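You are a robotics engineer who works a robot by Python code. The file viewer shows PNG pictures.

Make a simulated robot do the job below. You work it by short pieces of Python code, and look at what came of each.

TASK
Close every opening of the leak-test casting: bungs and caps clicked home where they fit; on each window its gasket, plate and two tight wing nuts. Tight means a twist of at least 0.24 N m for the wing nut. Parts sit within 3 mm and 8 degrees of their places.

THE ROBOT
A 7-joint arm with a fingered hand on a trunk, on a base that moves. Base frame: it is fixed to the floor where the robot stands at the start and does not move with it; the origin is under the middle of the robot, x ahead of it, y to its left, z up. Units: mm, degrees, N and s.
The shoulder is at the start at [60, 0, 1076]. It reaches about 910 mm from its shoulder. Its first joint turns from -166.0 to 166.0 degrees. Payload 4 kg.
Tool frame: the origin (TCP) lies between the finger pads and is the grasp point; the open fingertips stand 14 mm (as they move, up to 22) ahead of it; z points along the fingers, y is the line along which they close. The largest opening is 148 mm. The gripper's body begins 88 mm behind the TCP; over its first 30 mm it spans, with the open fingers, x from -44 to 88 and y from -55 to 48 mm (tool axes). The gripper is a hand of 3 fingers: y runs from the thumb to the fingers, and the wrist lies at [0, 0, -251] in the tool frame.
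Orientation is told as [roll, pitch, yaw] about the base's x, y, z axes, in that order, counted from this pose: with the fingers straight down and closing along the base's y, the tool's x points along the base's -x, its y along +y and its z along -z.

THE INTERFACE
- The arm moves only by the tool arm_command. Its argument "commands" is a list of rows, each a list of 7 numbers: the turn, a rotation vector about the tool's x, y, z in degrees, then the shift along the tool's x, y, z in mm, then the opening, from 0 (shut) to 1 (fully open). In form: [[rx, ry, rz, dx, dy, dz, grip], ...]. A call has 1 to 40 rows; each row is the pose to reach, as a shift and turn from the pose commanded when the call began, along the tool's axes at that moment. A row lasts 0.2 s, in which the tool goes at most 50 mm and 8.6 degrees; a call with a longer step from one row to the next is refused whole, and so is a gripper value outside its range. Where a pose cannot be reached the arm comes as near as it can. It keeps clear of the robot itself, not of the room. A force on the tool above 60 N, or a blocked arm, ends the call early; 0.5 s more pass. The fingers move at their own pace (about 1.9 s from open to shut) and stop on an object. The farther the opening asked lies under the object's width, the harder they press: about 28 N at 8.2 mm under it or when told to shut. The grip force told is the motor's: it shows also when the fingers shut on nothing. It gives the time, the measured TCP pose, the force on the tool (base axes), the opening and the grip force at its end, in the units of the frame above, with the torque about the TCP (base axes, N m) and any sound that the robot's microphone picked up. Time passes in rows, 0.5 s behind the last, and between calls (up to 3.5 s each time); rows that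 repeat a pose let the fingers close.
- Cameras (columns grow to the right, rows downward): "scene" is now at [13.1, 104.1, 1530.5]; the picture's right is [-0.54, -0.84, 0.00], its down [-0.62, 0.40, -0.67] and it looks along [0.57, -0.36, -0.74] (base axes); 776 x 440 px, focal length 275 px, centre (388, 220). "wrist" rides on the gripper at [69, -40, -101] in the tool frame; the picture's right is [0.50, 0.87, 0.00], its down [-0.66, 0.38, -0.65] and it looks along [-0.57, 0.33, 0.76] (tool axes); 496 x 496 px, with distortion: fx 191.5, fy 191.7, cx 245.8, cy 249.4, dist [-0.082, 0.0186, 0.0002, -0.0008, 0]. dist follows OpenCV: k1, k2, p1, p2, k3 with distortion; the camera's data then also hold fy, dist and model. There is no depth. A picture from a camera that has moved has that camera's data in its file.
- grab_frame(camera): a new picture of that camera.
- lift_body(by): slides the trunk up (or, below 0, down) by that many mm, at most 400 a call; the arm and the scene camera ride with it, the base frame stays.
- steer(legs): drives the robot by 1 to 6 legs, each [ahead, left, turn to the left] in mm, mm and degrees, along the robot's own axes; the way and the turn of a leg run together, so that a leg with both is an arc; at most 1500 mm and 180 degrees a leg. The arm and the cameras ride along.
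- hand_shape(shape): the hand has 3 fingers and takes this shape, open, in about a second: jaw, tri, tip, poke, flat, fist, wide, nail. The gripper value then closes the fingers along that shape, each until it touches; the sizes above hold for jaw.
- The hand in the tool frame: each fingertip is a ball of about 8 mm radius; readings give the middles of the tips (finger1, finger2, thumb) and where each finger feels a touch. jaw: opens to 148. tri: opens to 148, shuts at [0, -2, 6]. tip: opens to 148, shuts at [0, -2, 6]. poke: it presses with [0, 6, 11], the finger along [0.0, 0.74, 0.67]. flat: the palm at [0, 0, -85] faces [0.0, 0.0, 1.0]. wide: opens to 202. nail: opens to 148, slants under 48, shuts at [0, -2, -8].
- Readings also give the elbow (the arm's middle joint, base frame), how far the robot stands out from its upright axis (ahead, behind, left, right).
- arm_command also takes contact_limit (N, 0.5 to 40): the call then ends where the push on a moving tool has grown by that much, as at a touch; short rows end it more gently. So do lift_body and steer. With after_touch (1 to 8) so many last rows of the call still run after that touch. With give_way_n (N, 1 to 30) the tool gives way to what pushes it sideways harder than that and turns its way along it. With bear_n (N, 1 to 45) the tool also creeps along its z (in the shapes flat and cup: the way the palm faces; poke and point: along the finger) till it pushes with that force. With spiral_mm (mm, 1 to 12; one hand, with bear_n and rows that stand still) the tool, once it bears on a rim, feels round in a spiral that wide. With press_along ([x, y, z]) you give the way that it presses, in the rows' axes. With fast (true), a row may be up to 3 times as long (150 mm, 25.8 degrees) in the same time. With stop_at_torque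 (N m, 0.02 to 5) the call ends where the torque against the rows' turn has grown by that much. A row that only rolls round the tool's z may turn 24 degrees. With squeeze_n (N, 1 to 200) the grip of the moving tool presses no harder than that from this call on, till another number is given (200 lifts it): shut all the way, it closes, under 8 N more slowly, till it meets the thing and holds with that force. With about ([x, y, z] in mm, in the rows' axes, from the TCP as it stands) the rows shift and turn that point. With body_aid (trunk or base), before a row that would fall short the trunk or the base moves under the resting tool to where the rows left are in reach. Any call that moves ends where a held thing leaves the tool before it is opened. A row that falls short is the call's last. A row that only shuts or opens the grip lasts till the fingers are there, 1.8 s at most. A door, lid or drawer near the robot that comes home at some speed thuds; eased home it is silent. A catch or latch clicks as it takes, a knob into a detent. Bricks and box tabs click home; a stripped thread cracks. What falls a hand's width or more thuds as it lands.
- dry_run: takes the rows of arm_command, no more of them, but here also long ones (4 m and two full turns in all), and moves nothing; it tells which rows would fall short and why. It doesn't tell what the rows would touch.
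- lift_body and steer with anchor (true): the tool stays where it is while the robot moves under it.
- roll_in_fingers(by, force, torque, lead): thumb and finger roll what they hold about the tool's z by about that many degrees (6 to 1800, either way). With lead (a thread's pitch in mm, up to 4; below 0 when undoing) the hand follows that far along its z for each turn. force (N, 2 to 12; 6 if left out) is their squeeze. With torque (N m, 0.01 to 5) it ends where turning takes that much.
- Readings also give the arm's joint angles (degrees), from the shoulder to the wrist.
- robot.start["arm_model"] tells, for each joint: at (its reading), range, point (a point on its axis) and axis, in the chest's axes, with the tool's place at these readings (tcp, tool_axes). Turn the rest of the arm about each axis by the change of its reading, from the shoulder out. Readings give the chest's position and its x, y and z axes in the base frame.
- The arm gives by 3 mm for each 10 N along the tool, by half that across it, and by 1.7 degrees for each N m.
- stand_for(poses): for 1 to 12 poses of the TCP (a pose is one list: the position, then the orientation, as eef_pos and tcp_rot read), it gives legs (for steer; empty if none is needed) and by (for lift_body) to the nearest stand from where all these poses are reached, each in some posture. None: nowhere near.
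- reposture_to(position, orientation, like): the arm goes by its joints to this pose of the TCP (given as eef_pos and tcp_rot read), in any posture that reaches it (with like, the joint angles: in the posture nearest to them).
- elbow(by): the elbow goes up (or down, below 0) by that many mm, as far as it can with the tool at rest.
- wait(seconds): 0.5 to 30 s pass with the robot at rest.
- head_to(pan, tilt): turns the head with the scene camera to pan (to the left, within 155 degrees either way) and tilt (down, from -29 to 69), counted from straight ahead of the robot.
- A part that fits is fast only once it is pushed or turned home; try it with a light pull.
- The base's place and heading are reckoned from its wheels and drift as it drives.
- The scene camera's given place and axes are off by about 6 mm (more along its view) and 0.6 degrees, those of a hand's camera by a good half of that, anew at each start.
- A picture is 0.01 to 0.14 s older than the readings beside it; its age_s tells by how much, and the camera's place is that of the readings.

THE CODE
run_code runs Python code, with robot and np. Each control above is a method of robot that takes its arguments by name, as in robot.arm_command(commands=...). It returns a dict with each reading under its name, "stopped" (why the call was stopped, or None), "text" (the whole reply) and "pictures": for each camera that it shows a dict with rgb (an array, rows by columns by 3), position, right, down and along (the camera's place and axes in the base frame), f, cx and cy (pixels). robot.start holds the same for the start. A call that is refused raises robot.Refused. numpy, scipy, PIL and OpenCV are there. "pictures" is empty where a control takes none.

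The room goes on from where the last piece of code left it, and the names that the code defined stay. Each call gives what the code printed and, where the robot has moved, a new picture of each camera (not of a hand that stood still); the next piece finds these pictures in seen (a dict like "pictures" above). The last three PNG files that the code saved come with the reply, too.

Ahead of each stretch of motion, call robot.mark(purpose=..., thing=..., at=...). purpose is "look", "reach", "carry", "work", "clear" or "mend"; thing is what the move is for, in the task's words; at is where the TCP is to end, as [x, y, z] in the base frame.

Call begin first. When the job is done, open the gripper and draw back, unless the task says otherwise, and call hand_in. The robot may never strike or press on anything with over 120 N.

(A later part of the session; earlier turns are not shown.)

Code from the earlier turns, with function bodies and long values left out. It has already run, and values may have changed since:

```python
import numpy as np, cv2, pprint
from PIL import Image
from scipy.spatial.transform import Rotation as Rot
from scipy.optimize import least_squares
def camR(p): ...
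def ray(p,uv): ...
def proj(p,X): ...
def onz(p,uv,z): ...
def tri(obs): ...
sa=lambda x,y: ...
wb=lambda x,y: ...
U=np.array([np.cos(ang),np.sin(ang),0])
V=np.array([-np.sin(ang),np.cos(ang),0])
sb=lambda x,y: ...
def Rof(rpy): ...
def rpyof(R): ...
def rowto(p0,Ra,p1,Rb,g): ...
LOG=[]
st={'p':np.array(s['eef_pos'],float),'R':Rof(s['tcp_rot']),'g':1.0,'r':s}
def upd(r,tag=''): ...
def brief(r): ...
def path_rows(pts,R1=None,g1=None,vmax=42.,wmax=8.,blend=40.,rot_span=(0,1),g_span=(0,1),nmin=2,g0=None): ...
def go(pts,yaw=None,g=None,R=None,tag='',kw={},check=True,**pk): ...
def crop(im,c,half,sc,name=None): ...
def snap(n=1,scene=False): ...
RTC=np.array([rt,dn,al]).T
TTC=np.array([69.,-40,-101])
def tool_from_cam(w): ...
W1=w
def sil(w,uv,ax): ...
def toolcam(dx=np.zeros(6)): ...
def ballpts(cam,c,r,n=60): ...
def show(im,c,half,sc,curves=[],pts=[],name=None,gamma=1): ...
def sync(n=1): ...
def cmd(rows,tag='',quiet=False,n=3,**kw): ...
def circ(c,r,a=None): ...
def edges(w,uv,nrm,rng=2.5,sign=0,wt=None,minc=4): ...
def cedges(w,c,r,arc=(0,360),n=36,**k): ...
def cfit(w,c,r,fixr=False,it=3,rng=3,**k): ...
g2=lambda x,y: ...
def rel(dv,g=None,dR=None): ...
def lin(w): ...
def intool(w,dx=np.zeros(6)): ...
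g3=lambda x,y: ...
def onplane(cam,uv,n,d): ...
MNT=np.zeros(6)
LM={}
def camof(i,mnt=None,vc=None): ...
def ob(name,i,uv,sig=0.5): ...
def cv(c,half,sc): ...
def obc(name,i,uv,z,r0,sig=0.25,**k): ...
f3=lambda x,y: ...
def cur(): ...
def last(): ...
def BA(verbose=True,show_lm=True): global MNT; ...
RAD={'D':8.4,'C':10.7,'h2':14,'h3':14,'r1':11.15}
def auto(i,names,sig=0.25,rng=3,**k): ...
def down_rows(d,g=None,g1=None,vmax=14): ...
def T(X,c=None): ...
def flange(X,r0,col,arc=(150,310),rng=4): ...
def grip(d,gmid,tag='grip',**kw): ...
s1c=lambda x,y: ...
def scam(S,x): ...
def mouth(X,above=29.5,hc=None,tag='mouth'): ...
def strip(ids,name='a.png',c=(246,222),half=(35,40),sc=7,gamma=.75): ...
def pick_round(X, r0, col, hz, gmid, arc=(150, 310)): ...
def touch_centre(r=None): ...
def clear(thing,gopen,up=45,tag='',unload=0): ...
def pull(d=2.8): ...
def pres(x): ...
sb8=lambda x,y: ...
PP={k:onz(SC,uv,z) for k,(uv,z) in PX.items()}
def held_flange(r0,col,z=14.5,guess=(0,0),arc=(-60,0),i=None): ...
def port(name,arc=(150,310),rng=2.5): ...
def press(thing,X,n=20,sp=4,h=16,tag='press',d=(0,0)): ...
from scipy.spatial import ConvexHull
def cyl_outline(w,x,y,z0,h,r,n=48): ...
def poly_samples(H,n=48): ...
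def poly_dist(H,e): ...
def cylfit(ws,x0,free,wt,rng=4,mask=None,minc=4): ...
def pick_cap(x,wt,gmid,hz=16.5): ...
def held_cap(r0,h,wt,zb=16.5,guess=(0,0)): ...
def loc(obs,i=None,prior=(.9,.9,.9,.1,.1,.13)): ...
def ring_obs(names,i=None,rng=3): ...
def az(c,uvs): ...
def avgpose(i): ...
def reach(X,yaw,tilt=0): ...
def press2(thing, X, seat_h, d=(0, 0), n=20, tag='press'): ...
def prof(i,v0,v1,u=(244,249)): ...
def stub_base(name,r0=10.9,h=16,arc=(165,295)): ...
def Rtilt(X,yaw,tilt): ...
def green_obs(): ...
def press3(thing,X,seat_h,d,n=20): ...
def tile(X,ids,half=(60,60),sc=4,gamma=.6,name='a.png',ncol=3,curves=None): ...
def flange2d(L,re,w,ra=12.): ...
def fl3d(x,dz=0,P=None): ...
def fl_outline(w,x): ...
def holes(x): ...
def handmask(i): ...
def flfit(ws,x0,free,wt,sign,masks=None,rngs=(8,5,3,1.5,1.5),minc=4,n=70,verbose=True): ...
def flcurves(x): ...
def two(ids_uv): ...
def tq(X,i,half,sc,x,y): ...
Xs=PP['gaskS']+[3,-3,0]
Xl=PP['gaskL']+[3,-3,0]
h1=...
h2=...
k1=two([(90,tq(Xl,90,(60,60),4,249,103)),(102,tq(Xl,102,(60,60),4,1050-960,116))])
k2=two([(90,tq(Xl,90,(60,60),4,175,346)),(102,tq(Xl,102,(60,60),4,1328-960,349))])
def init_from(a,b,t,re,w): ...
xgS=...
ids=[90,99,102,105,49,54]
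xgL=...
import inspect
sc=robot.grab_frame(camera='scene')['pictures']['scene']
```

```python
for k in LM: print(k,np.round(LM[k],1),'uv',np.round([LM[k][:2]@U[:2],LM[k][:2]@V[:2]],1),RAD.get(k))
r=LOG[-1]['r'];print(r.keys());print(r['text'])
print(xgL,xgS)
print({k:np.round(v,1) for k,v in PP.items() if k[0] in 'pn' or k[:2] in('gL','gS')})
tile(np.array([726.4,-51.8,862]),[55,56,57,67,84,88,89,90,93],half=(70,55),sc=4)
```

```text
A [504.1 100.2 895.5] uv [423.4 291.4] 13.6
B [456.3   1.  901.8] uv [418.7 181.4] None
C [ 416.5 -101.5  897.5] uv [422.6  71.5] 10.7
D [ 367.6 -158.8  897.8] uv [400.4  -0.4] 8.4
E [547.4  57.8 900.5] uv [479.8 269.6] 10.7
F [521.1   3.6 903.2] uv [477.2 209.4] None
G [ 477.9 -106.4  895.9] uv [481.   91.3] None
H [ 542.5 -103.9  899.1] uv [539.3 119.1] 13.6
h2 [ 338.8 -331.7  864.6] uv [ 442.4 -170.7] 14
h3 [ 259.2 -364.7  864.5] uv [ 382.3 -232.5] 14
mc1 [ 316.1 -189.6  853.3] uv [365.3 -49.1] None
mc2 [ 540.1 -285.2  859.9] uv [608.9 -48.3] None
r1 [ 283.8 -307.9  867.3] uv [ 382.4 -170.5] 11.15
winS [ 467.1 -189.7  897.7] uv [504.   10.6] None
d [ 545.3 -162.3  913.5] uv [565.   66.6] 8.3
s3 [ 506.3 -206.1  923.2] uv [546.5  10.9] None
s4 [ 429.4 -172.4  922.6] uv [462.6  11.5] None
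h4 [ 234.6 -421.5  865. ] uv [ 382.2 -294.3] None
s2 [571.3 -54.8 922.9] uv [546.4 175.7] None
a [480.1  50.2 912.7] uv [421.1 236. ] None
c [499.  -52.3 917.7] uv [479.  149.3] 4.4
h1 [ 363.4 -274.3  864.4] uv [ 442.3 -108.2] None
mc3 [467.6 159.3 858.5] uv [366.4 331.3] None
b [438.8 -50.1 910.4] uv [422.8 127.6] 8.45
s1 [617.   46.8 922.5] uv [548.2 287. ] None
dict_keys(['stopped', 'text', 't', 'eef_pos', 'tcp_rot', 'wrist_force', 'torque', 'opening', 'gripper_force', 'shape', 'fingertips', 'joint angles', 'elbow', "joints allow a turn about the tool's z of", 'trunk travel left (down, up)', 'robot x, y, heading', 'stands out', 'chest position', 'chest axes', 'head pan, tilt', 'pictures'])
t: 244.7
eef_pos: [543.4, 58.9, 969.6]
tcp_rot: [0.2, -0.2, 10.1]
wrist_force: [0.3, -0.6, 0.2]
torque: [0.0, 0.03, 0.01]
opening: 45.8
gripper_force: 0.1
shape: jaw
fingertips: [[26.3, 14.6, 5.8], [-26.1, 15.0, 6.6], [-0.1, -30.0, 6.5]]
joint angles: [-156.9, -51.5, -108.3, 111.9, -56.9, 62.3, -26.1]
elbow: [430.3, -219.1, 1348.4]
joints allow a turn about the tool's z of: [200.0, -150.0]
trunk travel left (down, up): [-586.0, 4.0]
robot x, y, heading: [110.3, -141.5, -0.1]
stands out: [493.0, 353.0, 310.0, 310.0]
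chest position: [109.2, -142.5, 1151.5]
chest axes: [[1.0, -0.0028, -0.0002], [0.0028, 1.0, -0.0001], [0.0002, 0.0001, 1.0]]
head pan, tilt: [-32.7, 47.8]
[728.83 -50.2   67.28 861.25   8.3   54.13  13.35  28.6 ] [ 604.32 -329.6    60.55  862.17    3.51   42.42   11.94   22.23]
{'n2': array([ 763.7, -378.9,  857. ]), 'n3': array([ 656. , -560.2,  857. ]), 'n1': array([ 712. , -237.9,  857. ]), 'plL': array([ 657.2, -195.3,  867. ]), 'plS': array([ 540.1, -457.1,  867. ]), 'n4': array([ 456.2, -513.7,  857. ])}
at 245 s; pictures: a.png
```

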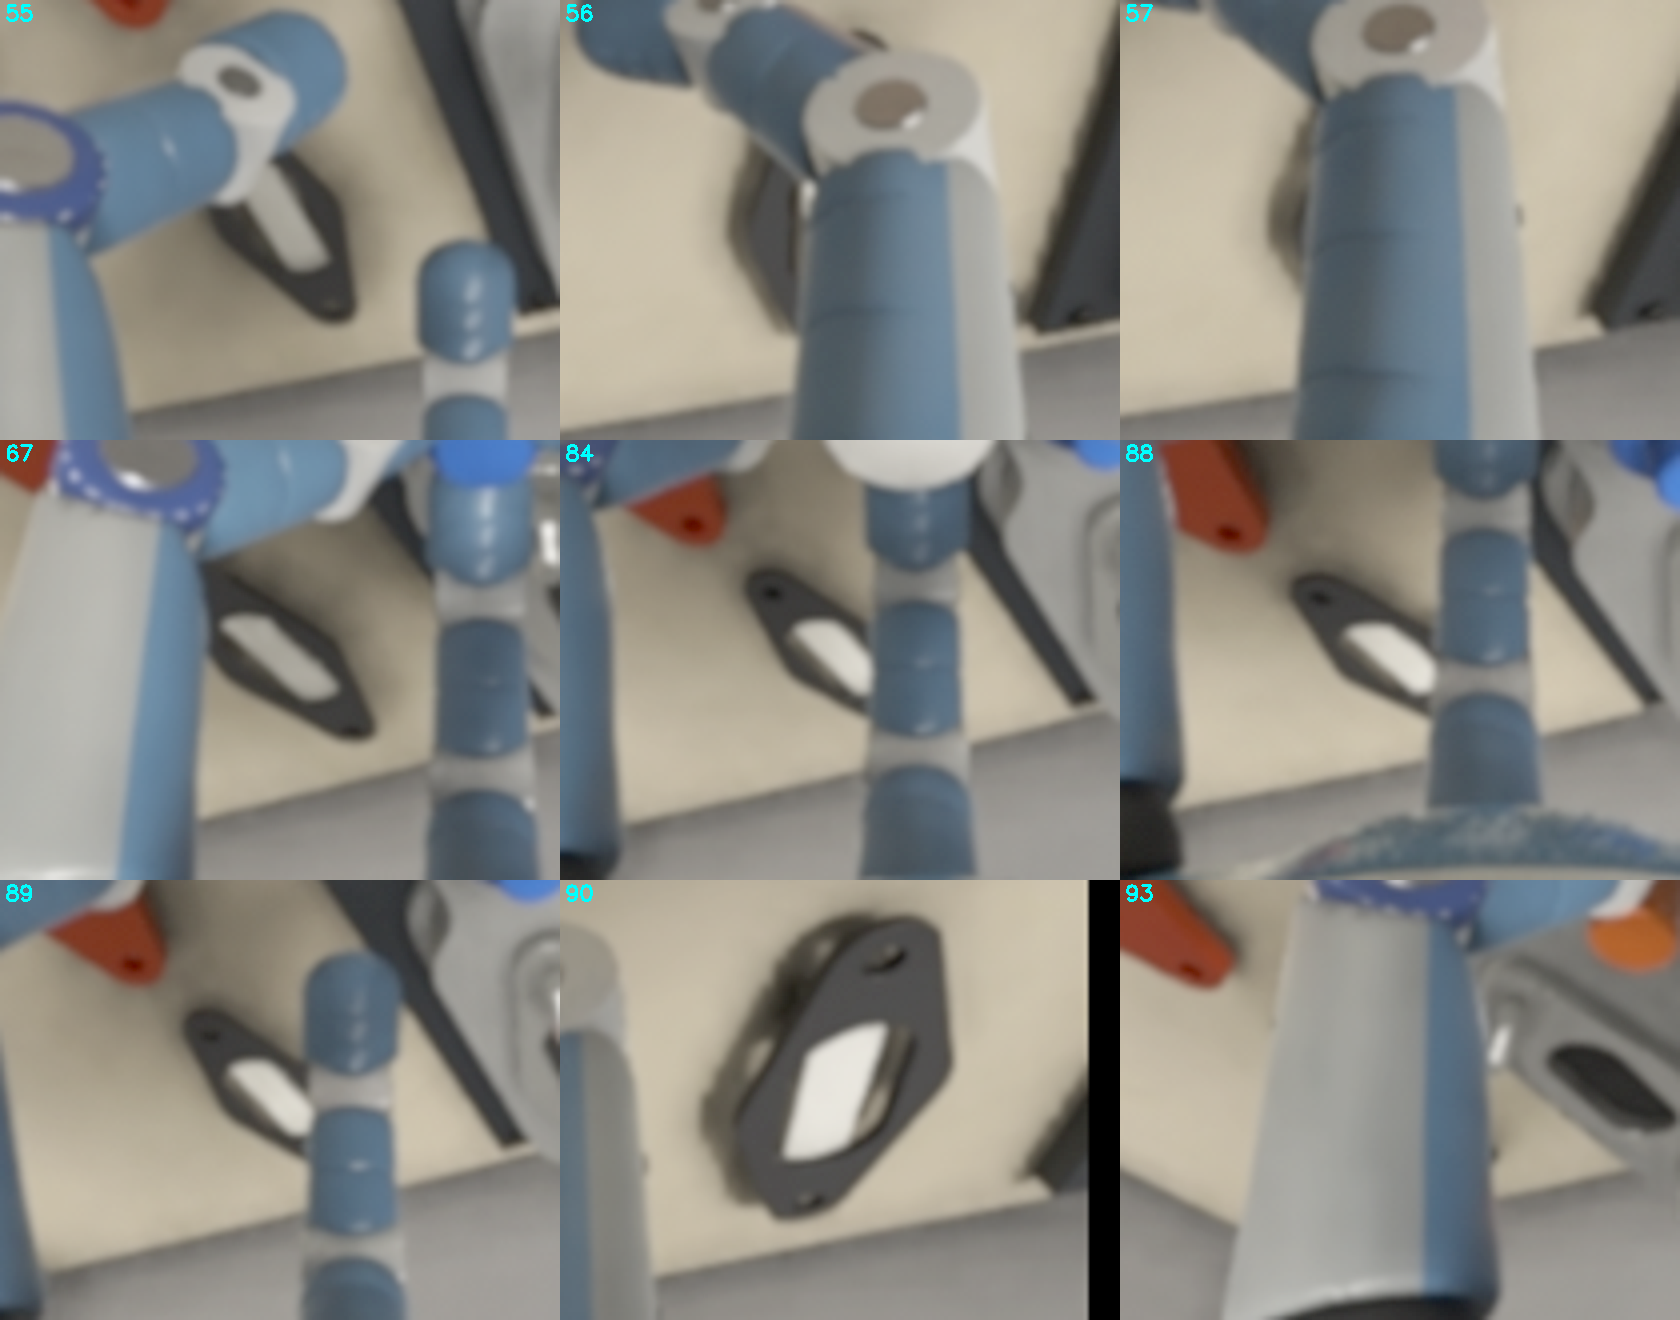

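```python
seenop={}
for i,l in enumerate(LOG):
    r=l['r']
    if 'fingertips' in r:
        seenop[int(r['opening']//6)]=(i,r['opening'],r['gripper_force'],r['fingertips'])
for k in sorted(seenop): print(seenop[k])
def uvz(u,v,z): return np.array([u*U[0]+v*V[0],u*U[1]+v*V[1],z])
def touv(X): return np.array([X[:2]@U[:2],X[:2]@V[:2],X[2]])
def matc(w):
    return [proj(w,np.array([uvz(609,v,z) for v in np.linspace(-48,331,30)])) for z in (852,859)]
tile(uvz(609,300,858),[55,56,57,67,84,88,89,90,106],half=(70,55),sc=4,curves=matc)
```

```text
(104, 11.9, 28.5, [[10.6, 6.6, 4.3], [-10.3, 6.1, 3.8], [0.1, -8.2, 3.7]])
(105, 12.5, 27.7, [[10.6, 6.6, 4.3], [-10.3, 6.1, 3.8], [0.1, -8.2, 3.7]])
(79, 18.9, 27.8, [[12.0, 6.7, 3.5], [-14.5, 8.5, 5.1], [0.7, -15.1, 4.9]])
(88, 28.6, 28.1, [[15.9, 8.6, 4.5], [-15.3, 9.7, 3.9], [-0.1, -20.7, 3.9]])
(97, 30.9, 27.8, [[14.7, 9.3, 3.4], [-17.3, 9.4, 4.3], [1.1, -20.5, 3.8]])
(63, 40.5, 0.1, [[25.6, 14.5, 6.3], [-24.9, 14.2, 5.7], [0.1, -27.5, 6.0]])
(106, 45.8, 0.1, [[26.3, 14.6, 5.8], [-26.1, 15.0, 6.6], [-0.1, -30.0, 6.5]])
(90, 51.0, 0.0, [[29.0, 17.6, 6.0], [-27.5, 15.7, 4.7], [0.4, -34.1, 5.7]])
(0, 148.2, 0.1, [[70.9, 40.5, 5.4], [-70.7, 41.0, 5.5], [1.0, -81.9, 6.1]])
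code8:17: RuntimeWarning: invalid value encountered in cast
  cv2.polylines(I,[np.round(T(cu)*16).astype(np.int32)],False,(255,0,255),1,cv2.LINE_AA,4)
at 245 s; pictures: a.png
```

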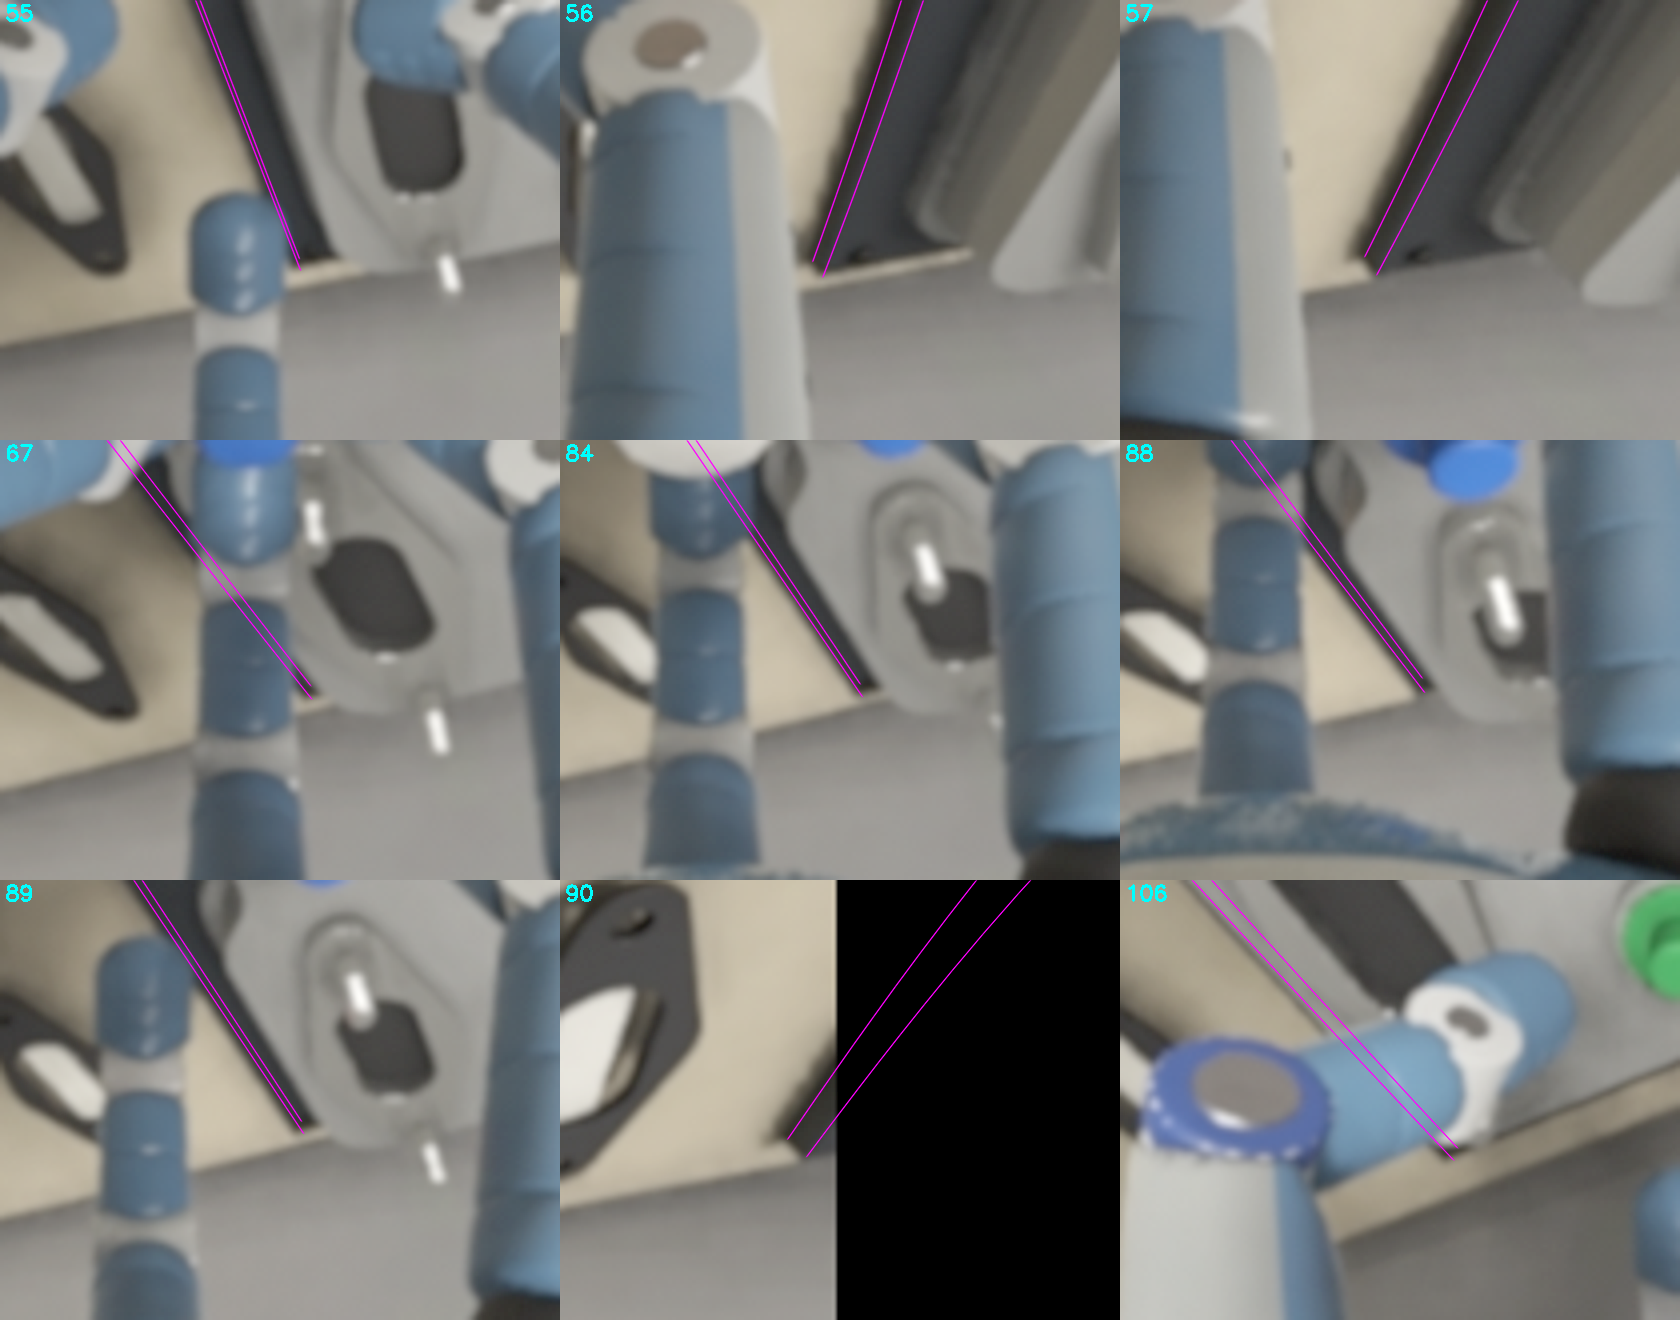

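```python
cur()
gLc=np.array([726.4,-51.8,862.]);yawG=66.8
def ytool(yaw): return np.array([np.cos(np.radians(yaw+90)),np.sin(np.radians(yaw+90)),0])
tg=gLc+5.5*ytool(yawG);tg[2]=866.5
robot.mark(purpose='reach',thing='large gasket',at=[float(x) for x in tg])
r=go([tg+[-25,12,100],tg+[0,0,30]],yaw=yawG,g=0.57,tag='hover gasket L',kw=dict(n=5),rot_span=(0,.8))
w=cur()
x0=[726.4,-51.8,66.8,862,3,55.8,12,27.5]
show(w['rgb'],(248,248),248,2,flcurves(x0)(w),name='a.png',gamma=.7);
```

```text
#107 t=247.6 eef_pos=[722.4, -51.0, 895.7] tcp_rot=[-0.4, -0.1, 67.0] wrist_force=[-0.2, 0.7, 1.1] torque=[0.01, 0.01, -0.02] opening=83.4 gripper_force=0.1 | stopped: None
    fingertips: [[43.1, 24.8, 6.0], [-43.6, 25.2, 4.9], [-0.1, -49.8, 6.6]]
    joint angles: [-154.5, -75.1, -110.6, 77.6, -70.5, 73.8, -110.6]
    joints allow a turn about the tool's z of: [290.0, -60.0]
    cam-tcp [721.86 -50.43 896.79] [-0.35  0.14 67.03]
at 248 s; pictures: scene, wrist, a.png
```

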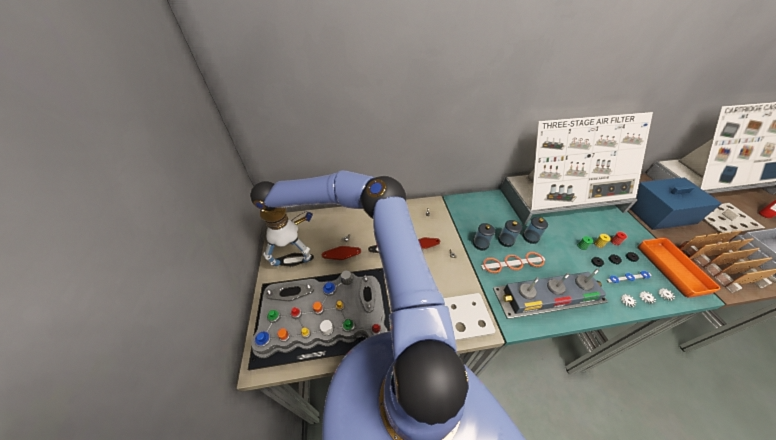

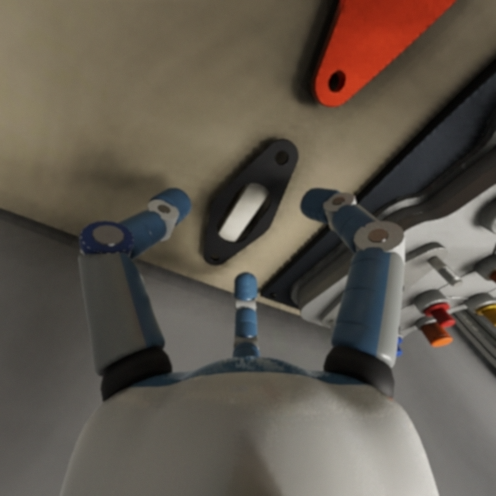

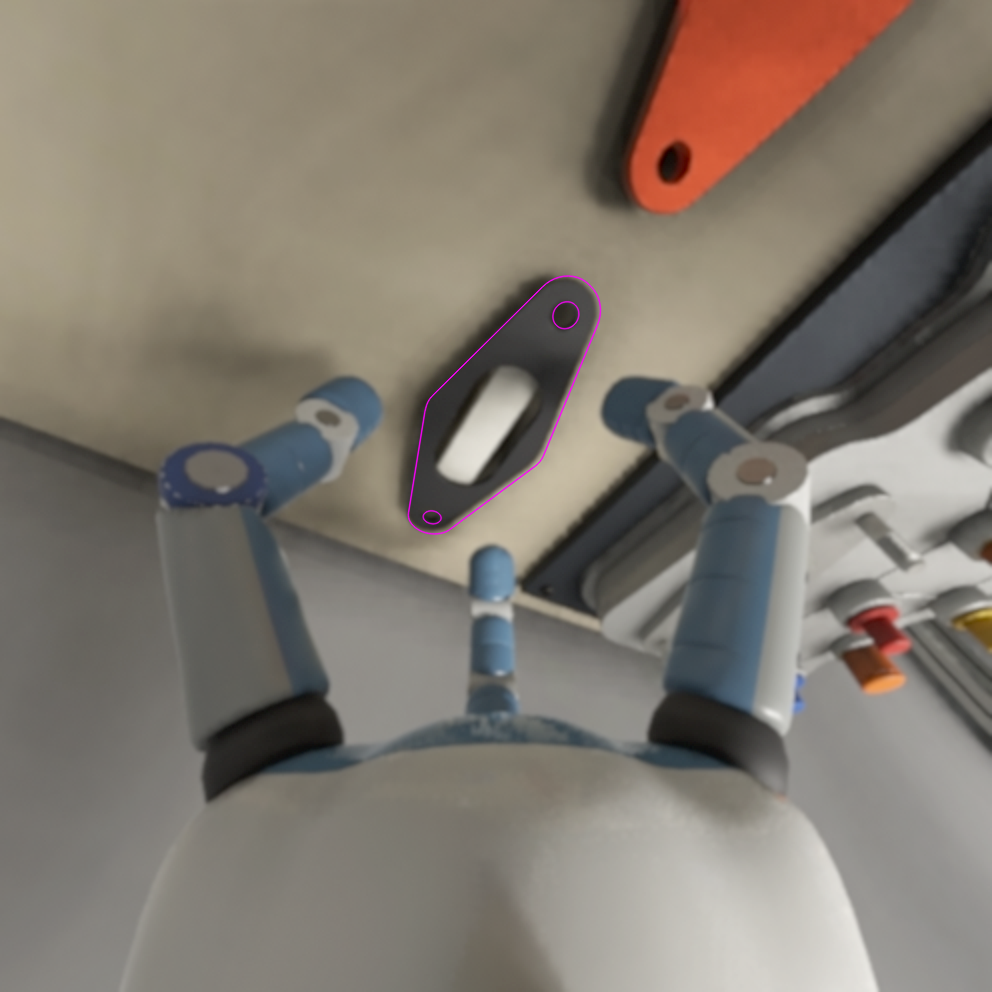

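```python
snap(16);w=cur()
A=show(w['rgb'],(252,203),(60,75),7,[],gamma=.5)
B=show(w['rgb'],(252,203),(60,75),7,flcurves(x0)(w),gamma=.5)
Image.fromarray(np.hstack([A,B])).save('a.png')
show(w['rgb'],(360,60),(70,60),7,[],gamma=.7,name='b.png');
```

```text
at 248 s; pictures: a.png, b.png
```

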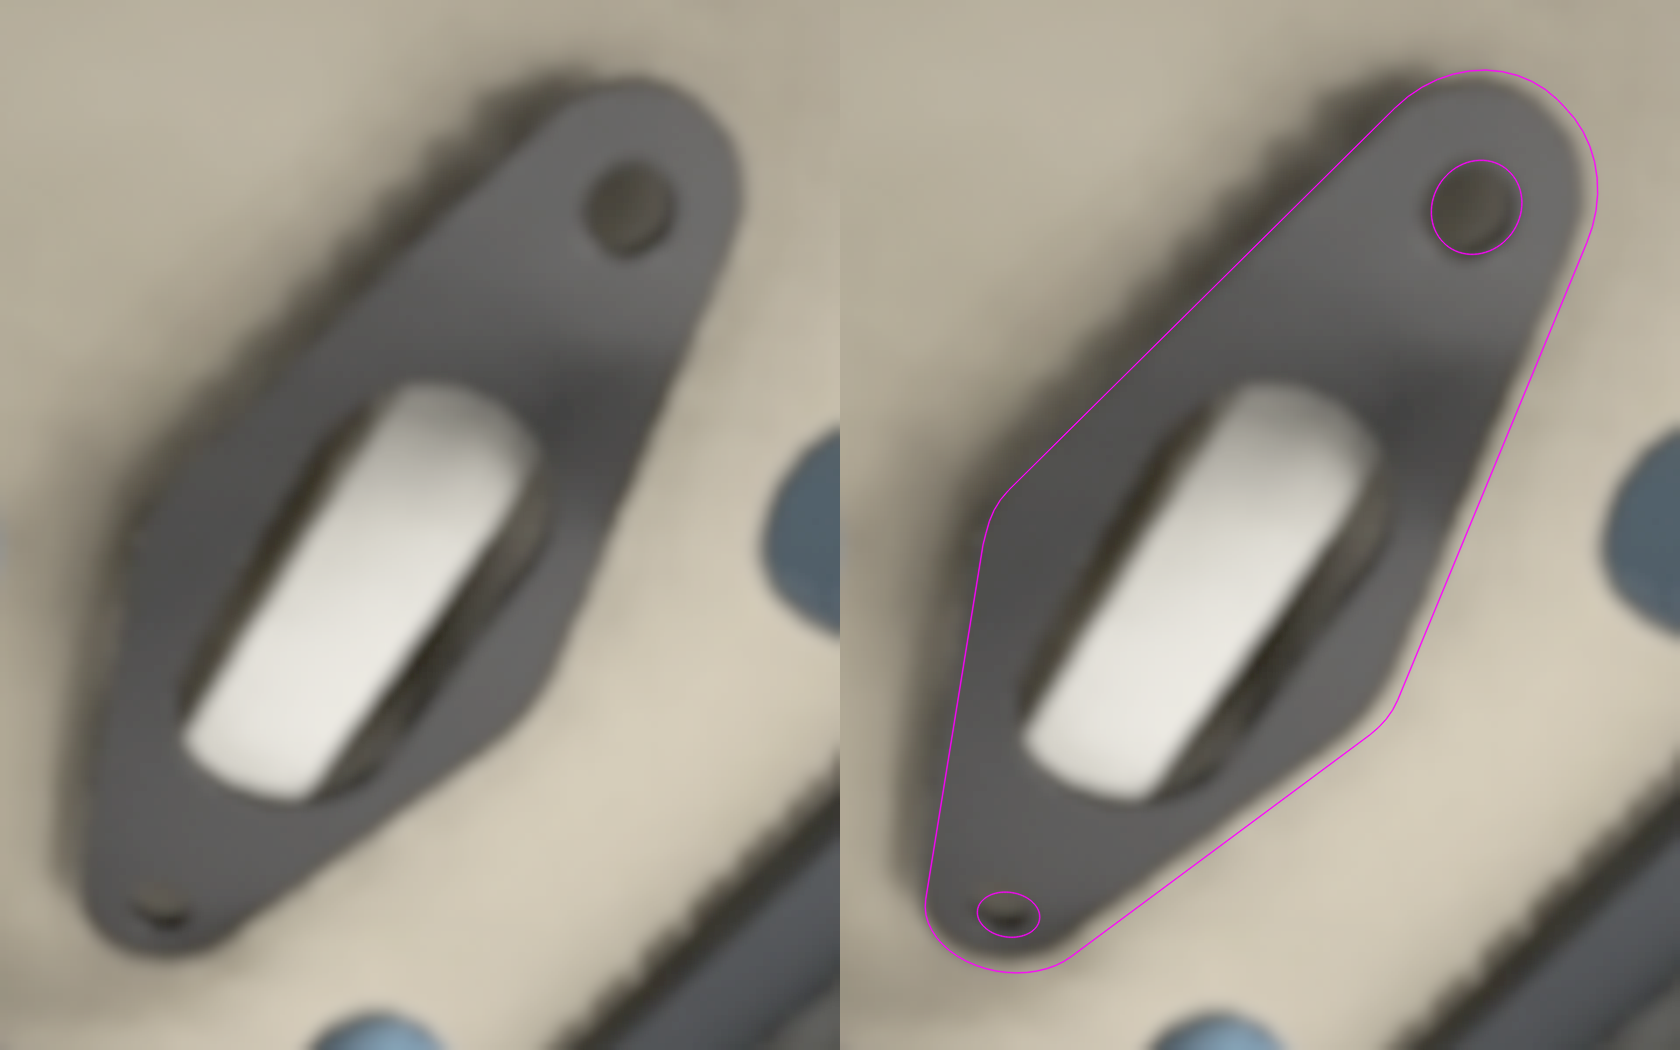

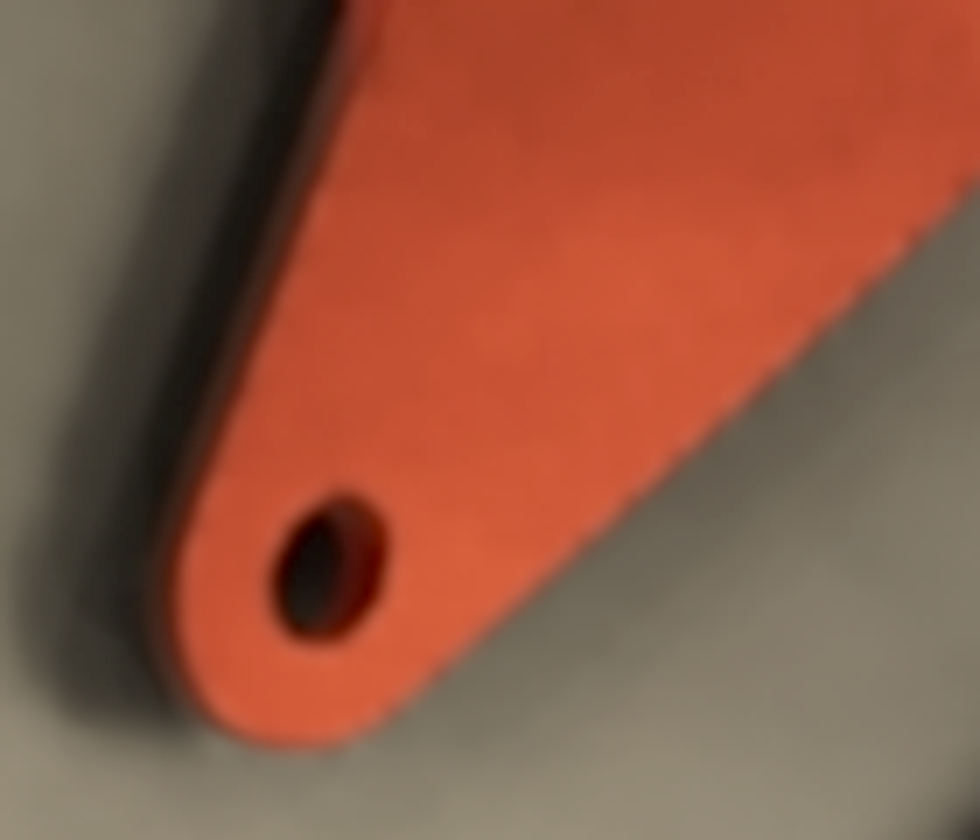

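```python
def flange2d(L,re,w,ra=None):
    a=np.linspace(0,2*np.pi,72,endpoint=False);C=np.c_[np.cos(a),np.sin(a)]
    P=np.vstack([C*re+[L,0],C*re-[L,0],C*w]);return P[ConvexHull(P).vertices]
w107=camof(107);w90=camof(90)
m107=np.zeros((496,496),bool)
mm=np.zeros((496,496),np.uint8);cv2.fillPoly(mm,[np.array([(278,130),(268,155),(215,215),(208,255),(190,258),(170,150)],np.int32)],1);m107=mm>0
c90=proj(w90,gLc)[0];print(c90)
show(w90['rgb'],c90,(50,50),8,flcurves([726.4,-51.8,66.8,862,2.5,55.6,11.5,26.5])(w90),gamma=.5,name='b.png');
x1=flfit([w107],[726.4,-51.8,66.8,862,2.5,55.6,11.5,26.5],[0,1,2,5,6],None,1,masks=[m107],rngs=(3,2,1.5,1.5),n=120)
show(w107['rgb'],(252,203),(60,75),7,flcurves(x1)(w107),gamma=.5,name='a.png');
```

```text
[434.44 267.51]
fl [727.41 -52.6   66.29 862.     2.5   54.66  11.91  26.5 ] 69 0.07
at 248 s; pictures: b.png, a.png
```

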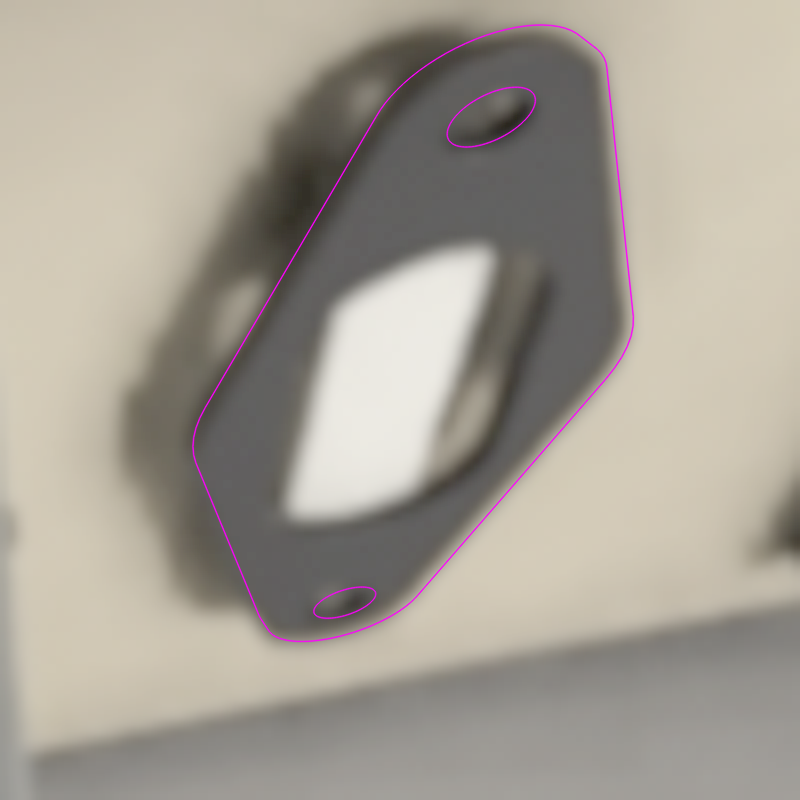

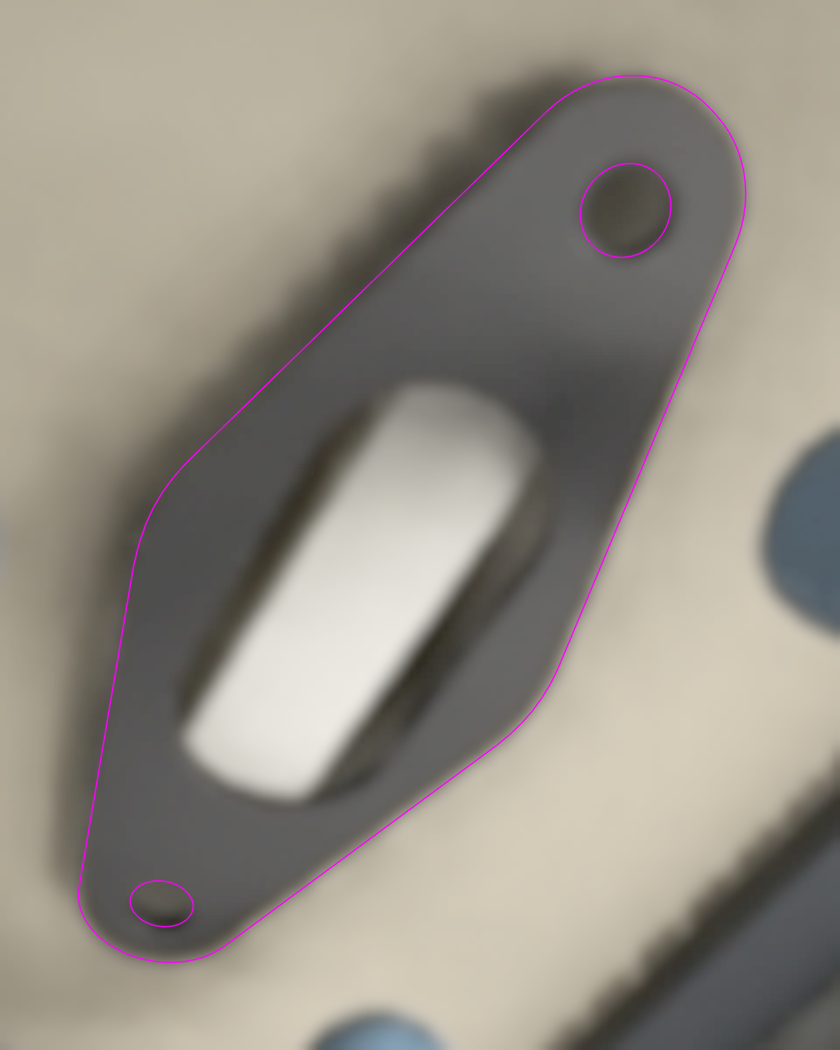

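```python
xg=x1.copy();cur()
tg=np.r_[xg[:2],0]+5.9*ytool(xg[2]);tg[2]=868.5
def rows_to(X,R=None,g=None,vmax=14,tail=()):
    R=st['R'] if R is None else R
    d=st['R'].T@(np.array(X,float)-st['p']);rows=down_rows(d,g1=g,vmax=vmax)
    rv=Rot.from_matrix(st['R'].T@R).as_rotvec(degrees=True);n=len(rows)
    for k,q in enumerate(rows): q[:3]=[float(a) for a in rv*min(1,1.6*(k+1)/n)]
    base=list(rows[-1]);ax=st['R'].T@R[:,2]
    for t in tail:
        q=list(base);q[3:6]=[float(a) for a in np.array(base[3:6])+ax*t];rows.append(q)
    return rows
rows=rows_to(tg,Rof([0,0,xg[2]]),g=0.54,vmax=6,tail=np.arange(0.8,5.7,0.8))
print(np.round(rows,1))
r=cmd(rows,'down gasket L',n=8,contact_limit=2.0)
print(r['text'][:300])
w=cur()
show(w['rgb'],(250,205),(90,95),5,flcurves(xg)(w),gamma=.5,name='a.png');
```

```text
[[-0.1 -0.   0.1 -0.8  1.   6.9  0.6]
 [-0.2 -0.   0.2 -1.6  1.9 12.9  0.6]
 [-0.3 -0.   0.3 -2.4  2.9 18.   0.6]
 [-0.4 -0.   0.4 -3.1  3.6 22.2  0.6]
 [-0.4 -0.   0.4 -3.1  3.6 25.4  0.5]
 [-0.4 -0.   0.4 -3.1  3.6 27.7  0.5]
 [-0.4 -0.   0.4 -3.1  3.6 28.5  0.5]
 [-0.4 -0.   0.4 -3.1  3.6 29.3  0.5]
 [-0.4 -0.   0.4 -3.1  3.6 30.1  0.5]
 [-0.4 -0.   0.4 -3.1  3.6 30.9  0.5]
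 [-0.4 -0.   0.4 -3.1  3.6 31.7  0.5]
 [-0.4 -0.   0.4 -3.1  3.6 32.5  0.5]
 [-0.4 -0.   0.4 -3.1  3.6 33.3  0.5]]
#108 t=250.7 eef_pos=[720.2, -45.9, 863.9] tcp_rot=[0.1, -0.2, 66.9] wrist_force=[-0.5, -0.2, 0.4] torque=[-0.02, -0.03, -0.02] opening=80.8 gripper_force=0.1 | stopped: None
    fingertips: [[42.1, 23.6, 5.8], [-42.2, 23.7, 6.7], [-0.2, -49.0, 5.9]]
    touch: [[44.5, 22.8, 14.9], -, -]
    joint angles: [-155.5, -78.0, -112.4, 77.1, -72.2, 71.5, -109.9]
    joints allow a turn about the tool's z of: [290.0, -60.0]
    cam-tcp [719.67 -45.87 864.  ] [ 0.16  0.   67.08]
t: 250.7
eef_pos: [720.2, -45.9, 863.9]
tcp_rot: [0.1, -0.2, 66.9]
wrist_force: [-0.5, -0.2, 0.4]
torque: [-0.02, -0.03, -0.02]
opening: 80.8
gripper_force: 0.1
shape: jaw
fingertips: [[42.1, 23.6, 5.8], [-42.2, 23.7, 6.7], [-0.2, -49.0, 5.9]]
touch: [[44.5, 22.8, 14.9], -, -]
joint angles: [-155.5,
at 251 s; pictures: scene, wrist, a.png
```

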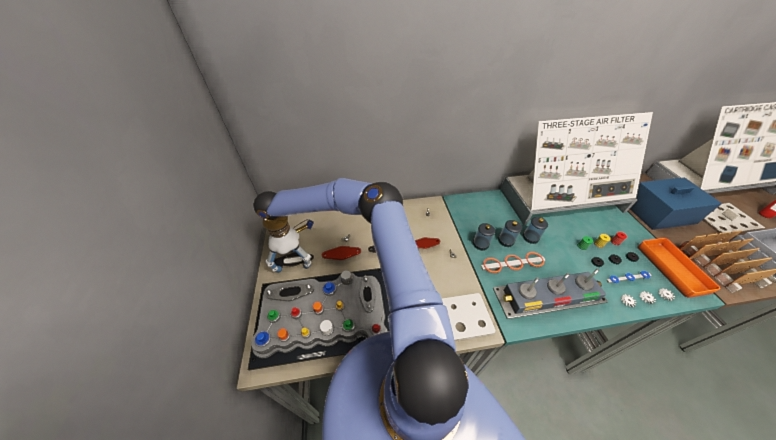

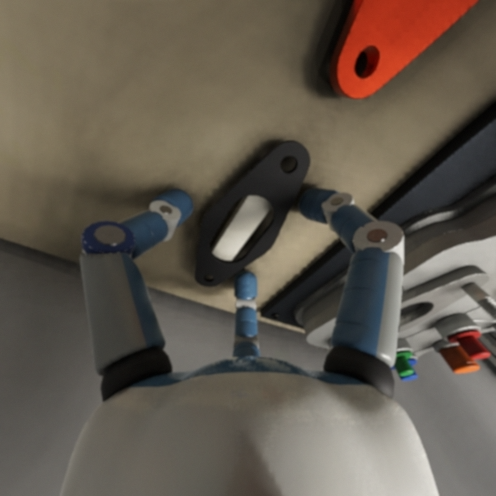

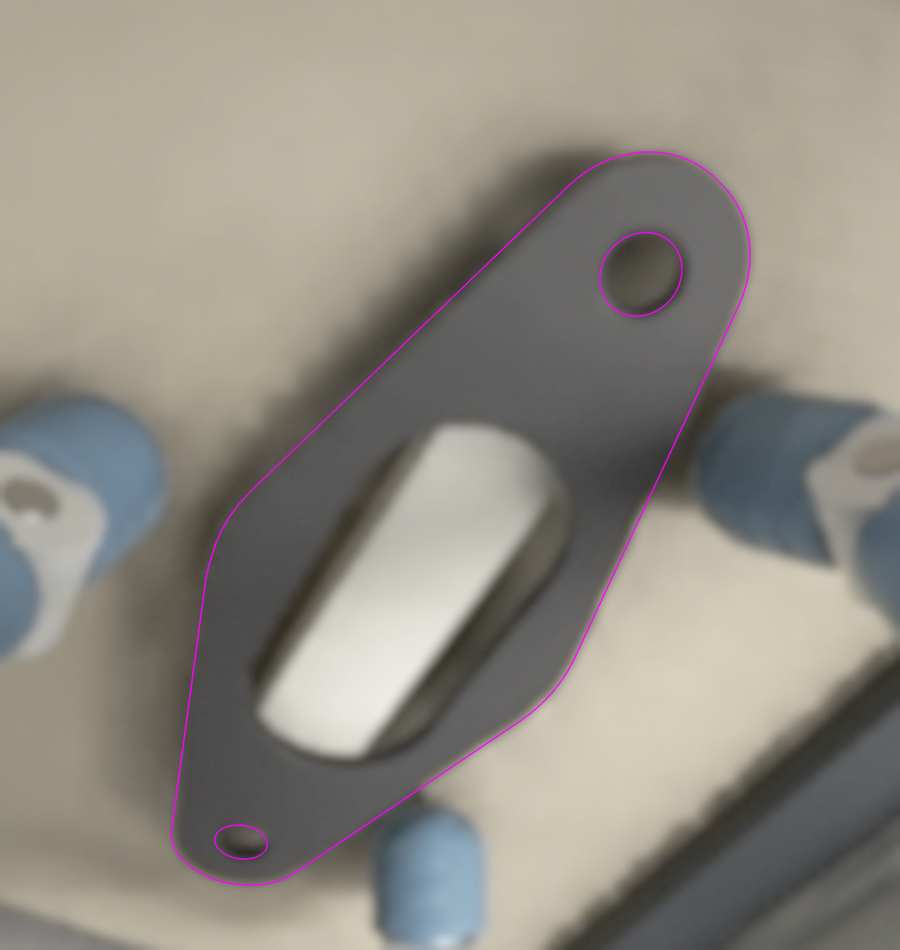

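```python
w108=camof(108)
mm=np.zeros((496,496),np.uint8);cv2.fillPoly(mm,[np.array([(288,135),(275,160),(208,220),(200,280),(180,280),(170,150)],np.int32)],1);cv2.circle(mm,(298,200),14,1,-1);cv2.circle(mm,(242,272),12,1,-1);m108=mm>0
x2=flfit([w107,w108],x1,[0,1,2,3,5,6],None,1,masks=[m107,m108],rngs=(2,1.5,1.5),n=120)
x3=flfit([w108],x2,[0,1,2,3],None,1,masks=[m108],rngs=(2,1.5,1.5),n=120)
x4=x2.copy();x4[5]=55.5;x4[6]*=55.5/x2[5];x4[7]*=55.5/x2[5]
x4=flfit([w108],x4,[0,1,2,3],None,1,masks=[m108],rngs=(3,2,1.5,1.5),n=120)
for x in (x2,x3,x4): print(T(np.r_[x[:2],x[3]]))
```

```text
fl [727.37 -52.72  66.28 862.01   2.5   54.59  11.92  26.5 ] 115 0.08
fl [727.3  -52.72  66.26 861.88   2.5   54.59  11.92  26.5 ] 47 0.08
fl [727.21 -51.39  66.26 860.08   2.5   55.5   12.12  26.94] 47 0.08
[ 0.71 -6.4   1.92]
[ 0.74 -6.34  2.05]
[-0.44 -5.72  3.86]
at 251 s; pictures: none, as the robot has not moved
```

```python
r=cmd([[0,0,0,0,0,-1.3,0.47],[0,0,0,0,0,-1.3,0.0]],'grip gasket L',n=8,squeeze_n=12)
w=cur()
show(w['rgb'],(250,205),(90,95),5,flcurves(x4)(w),gamma=.5,name='a.png');
```

```text
#109 t=252.5 eef_pos=[719.0, -46.4, 866.5] tcp_rot=[0.1, -0.2, 66.9] wrist_force=[0.4, 0.6, 0.1] torque=[-0.01, -0.01, -0.02] opening=57.8 gripper_force=12.3 | stopped: None
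    fingertips: [[28.0, 19.2, 4.9], [-27.9, 17.8, 5.1], [-0.6, -37.6, 6.0]]
    touch: [[27.1, 14.3, 5.1], [-25.5, 12.7, 4.6], [0.9, -33.3, 6.4]]
    joint angles: [-155.3, -77.8, -112.4, 77.6, -72.2, 71.4, -109.7]
    joints allow a turn about the tool's z of: [290.0, -60.0]
    cam-tcp [719.35 -45.34 865.07] [ 0.18 -0.12 66.98]
at 252 s; pictures: scene, wrist, a.png
```

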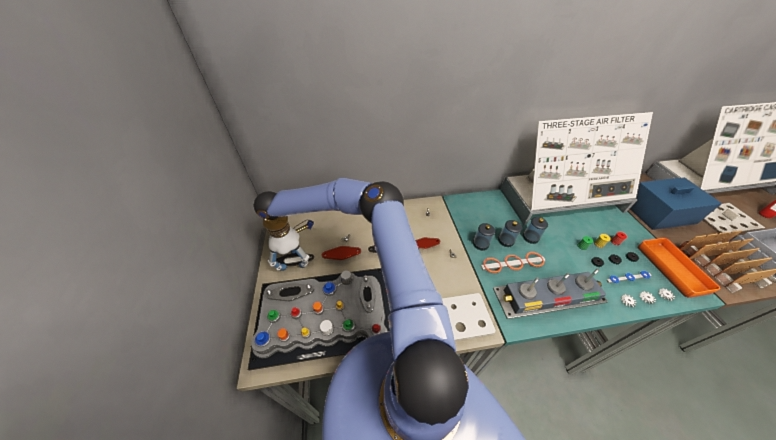

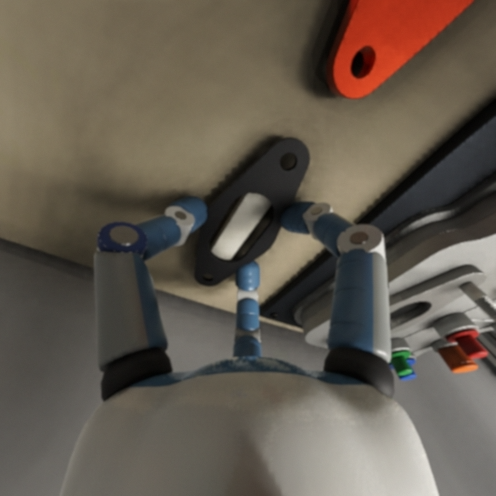

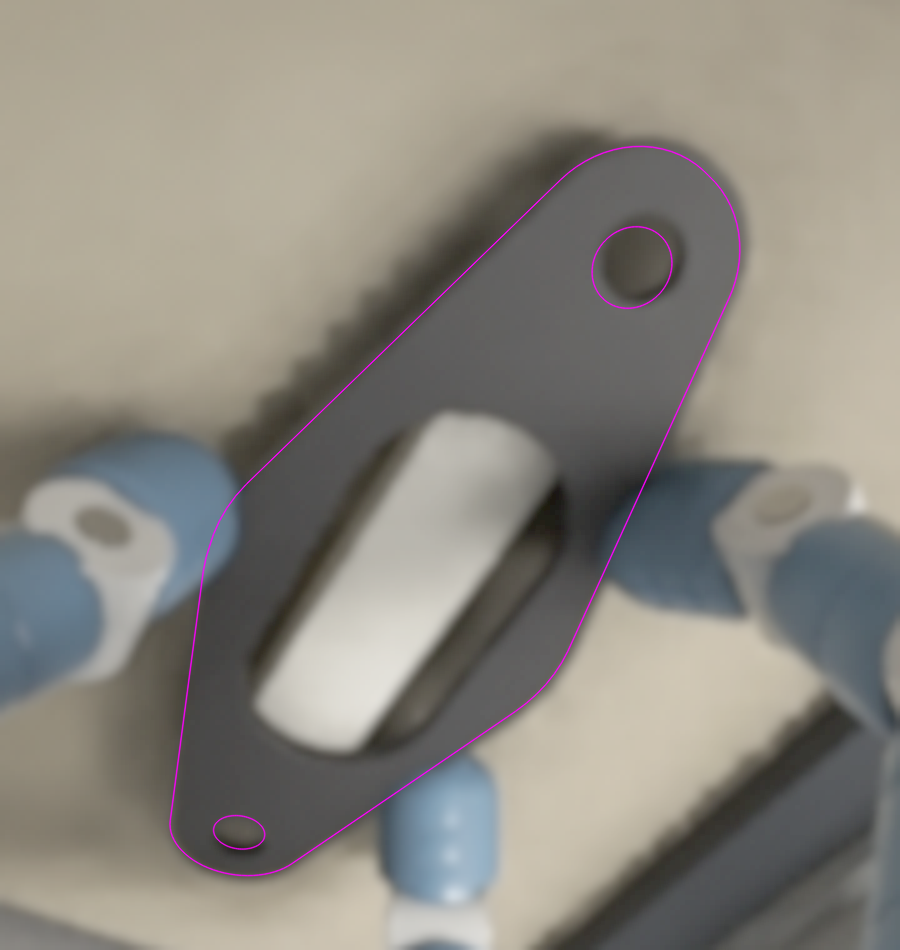

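```python
def camat(p,R):
    Rc=R@RTC@Rot.from_rotvec(MNT[3:],degrees=True).as_matrix()
    d={k:W1[k] for k in('f','fy','cx','cy','dist')};d.update(position=p+R@(TTC+MNT[:3]),right=Rc[:,0],down=Rc[:,1],along=Rc[:,2],tp=p,tR=R);return d
def winpose(a,b):
    m=(LM[a]+LM[b])/2;d=LM[a]-LM[b];return m,np.degrees(np.arctan2(d[1],d[0]))
mL,yL=winpose('s1','s2');print(mL,yL,np.linalg.norm(LM['s1']-LM['s2']))
I=cv2.resize(LOG[109]['w']['rgb'],None,fx=2,fy=2,interpolation=cv2.INTER_CUBIC).copy()
U3=np.r_[U[:2],0];V3=np.r_[V[:2],0]
for k,(du,dv,z) in enumerate([(0,0,933),(25,0,950),(35,0,955),(45,-5,960)]):
    p=mL+5.9*ytool(yL)+du*U3+dv*V3;p[2]=z;c=camat(p,Rof([0,0,yL]));col=[(255,0,0),(0,255,0),(0,255,255),(255,255,0)][k]
    for n in('s1','s2'):
        q=proj(c,np.array([LM[n],LM[n]-[0,0,26]]))*2;cv2.line(I,tuple(q[0].astype(int).tolist()),tuple(q[1].astype(int).tolist()),col,3);cv2.circle(I,tuple(q[0].astype(int).tolist()),6,col,2)
    for n in 'AEFHcaBG':
        q=proj(c,LM[n])[0]*2
        if np.all(np.isfinite(q)): cv2.putText(I,n,tuple(q.astype(int).tolist()),0,.7,col,2)
Image.fromarray(I).save('a.png')
```

```text
[594.17  -3.99 922.7 ] 65.75780783651639 111.33774554857251
at 252 s; pictures: a.png
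```

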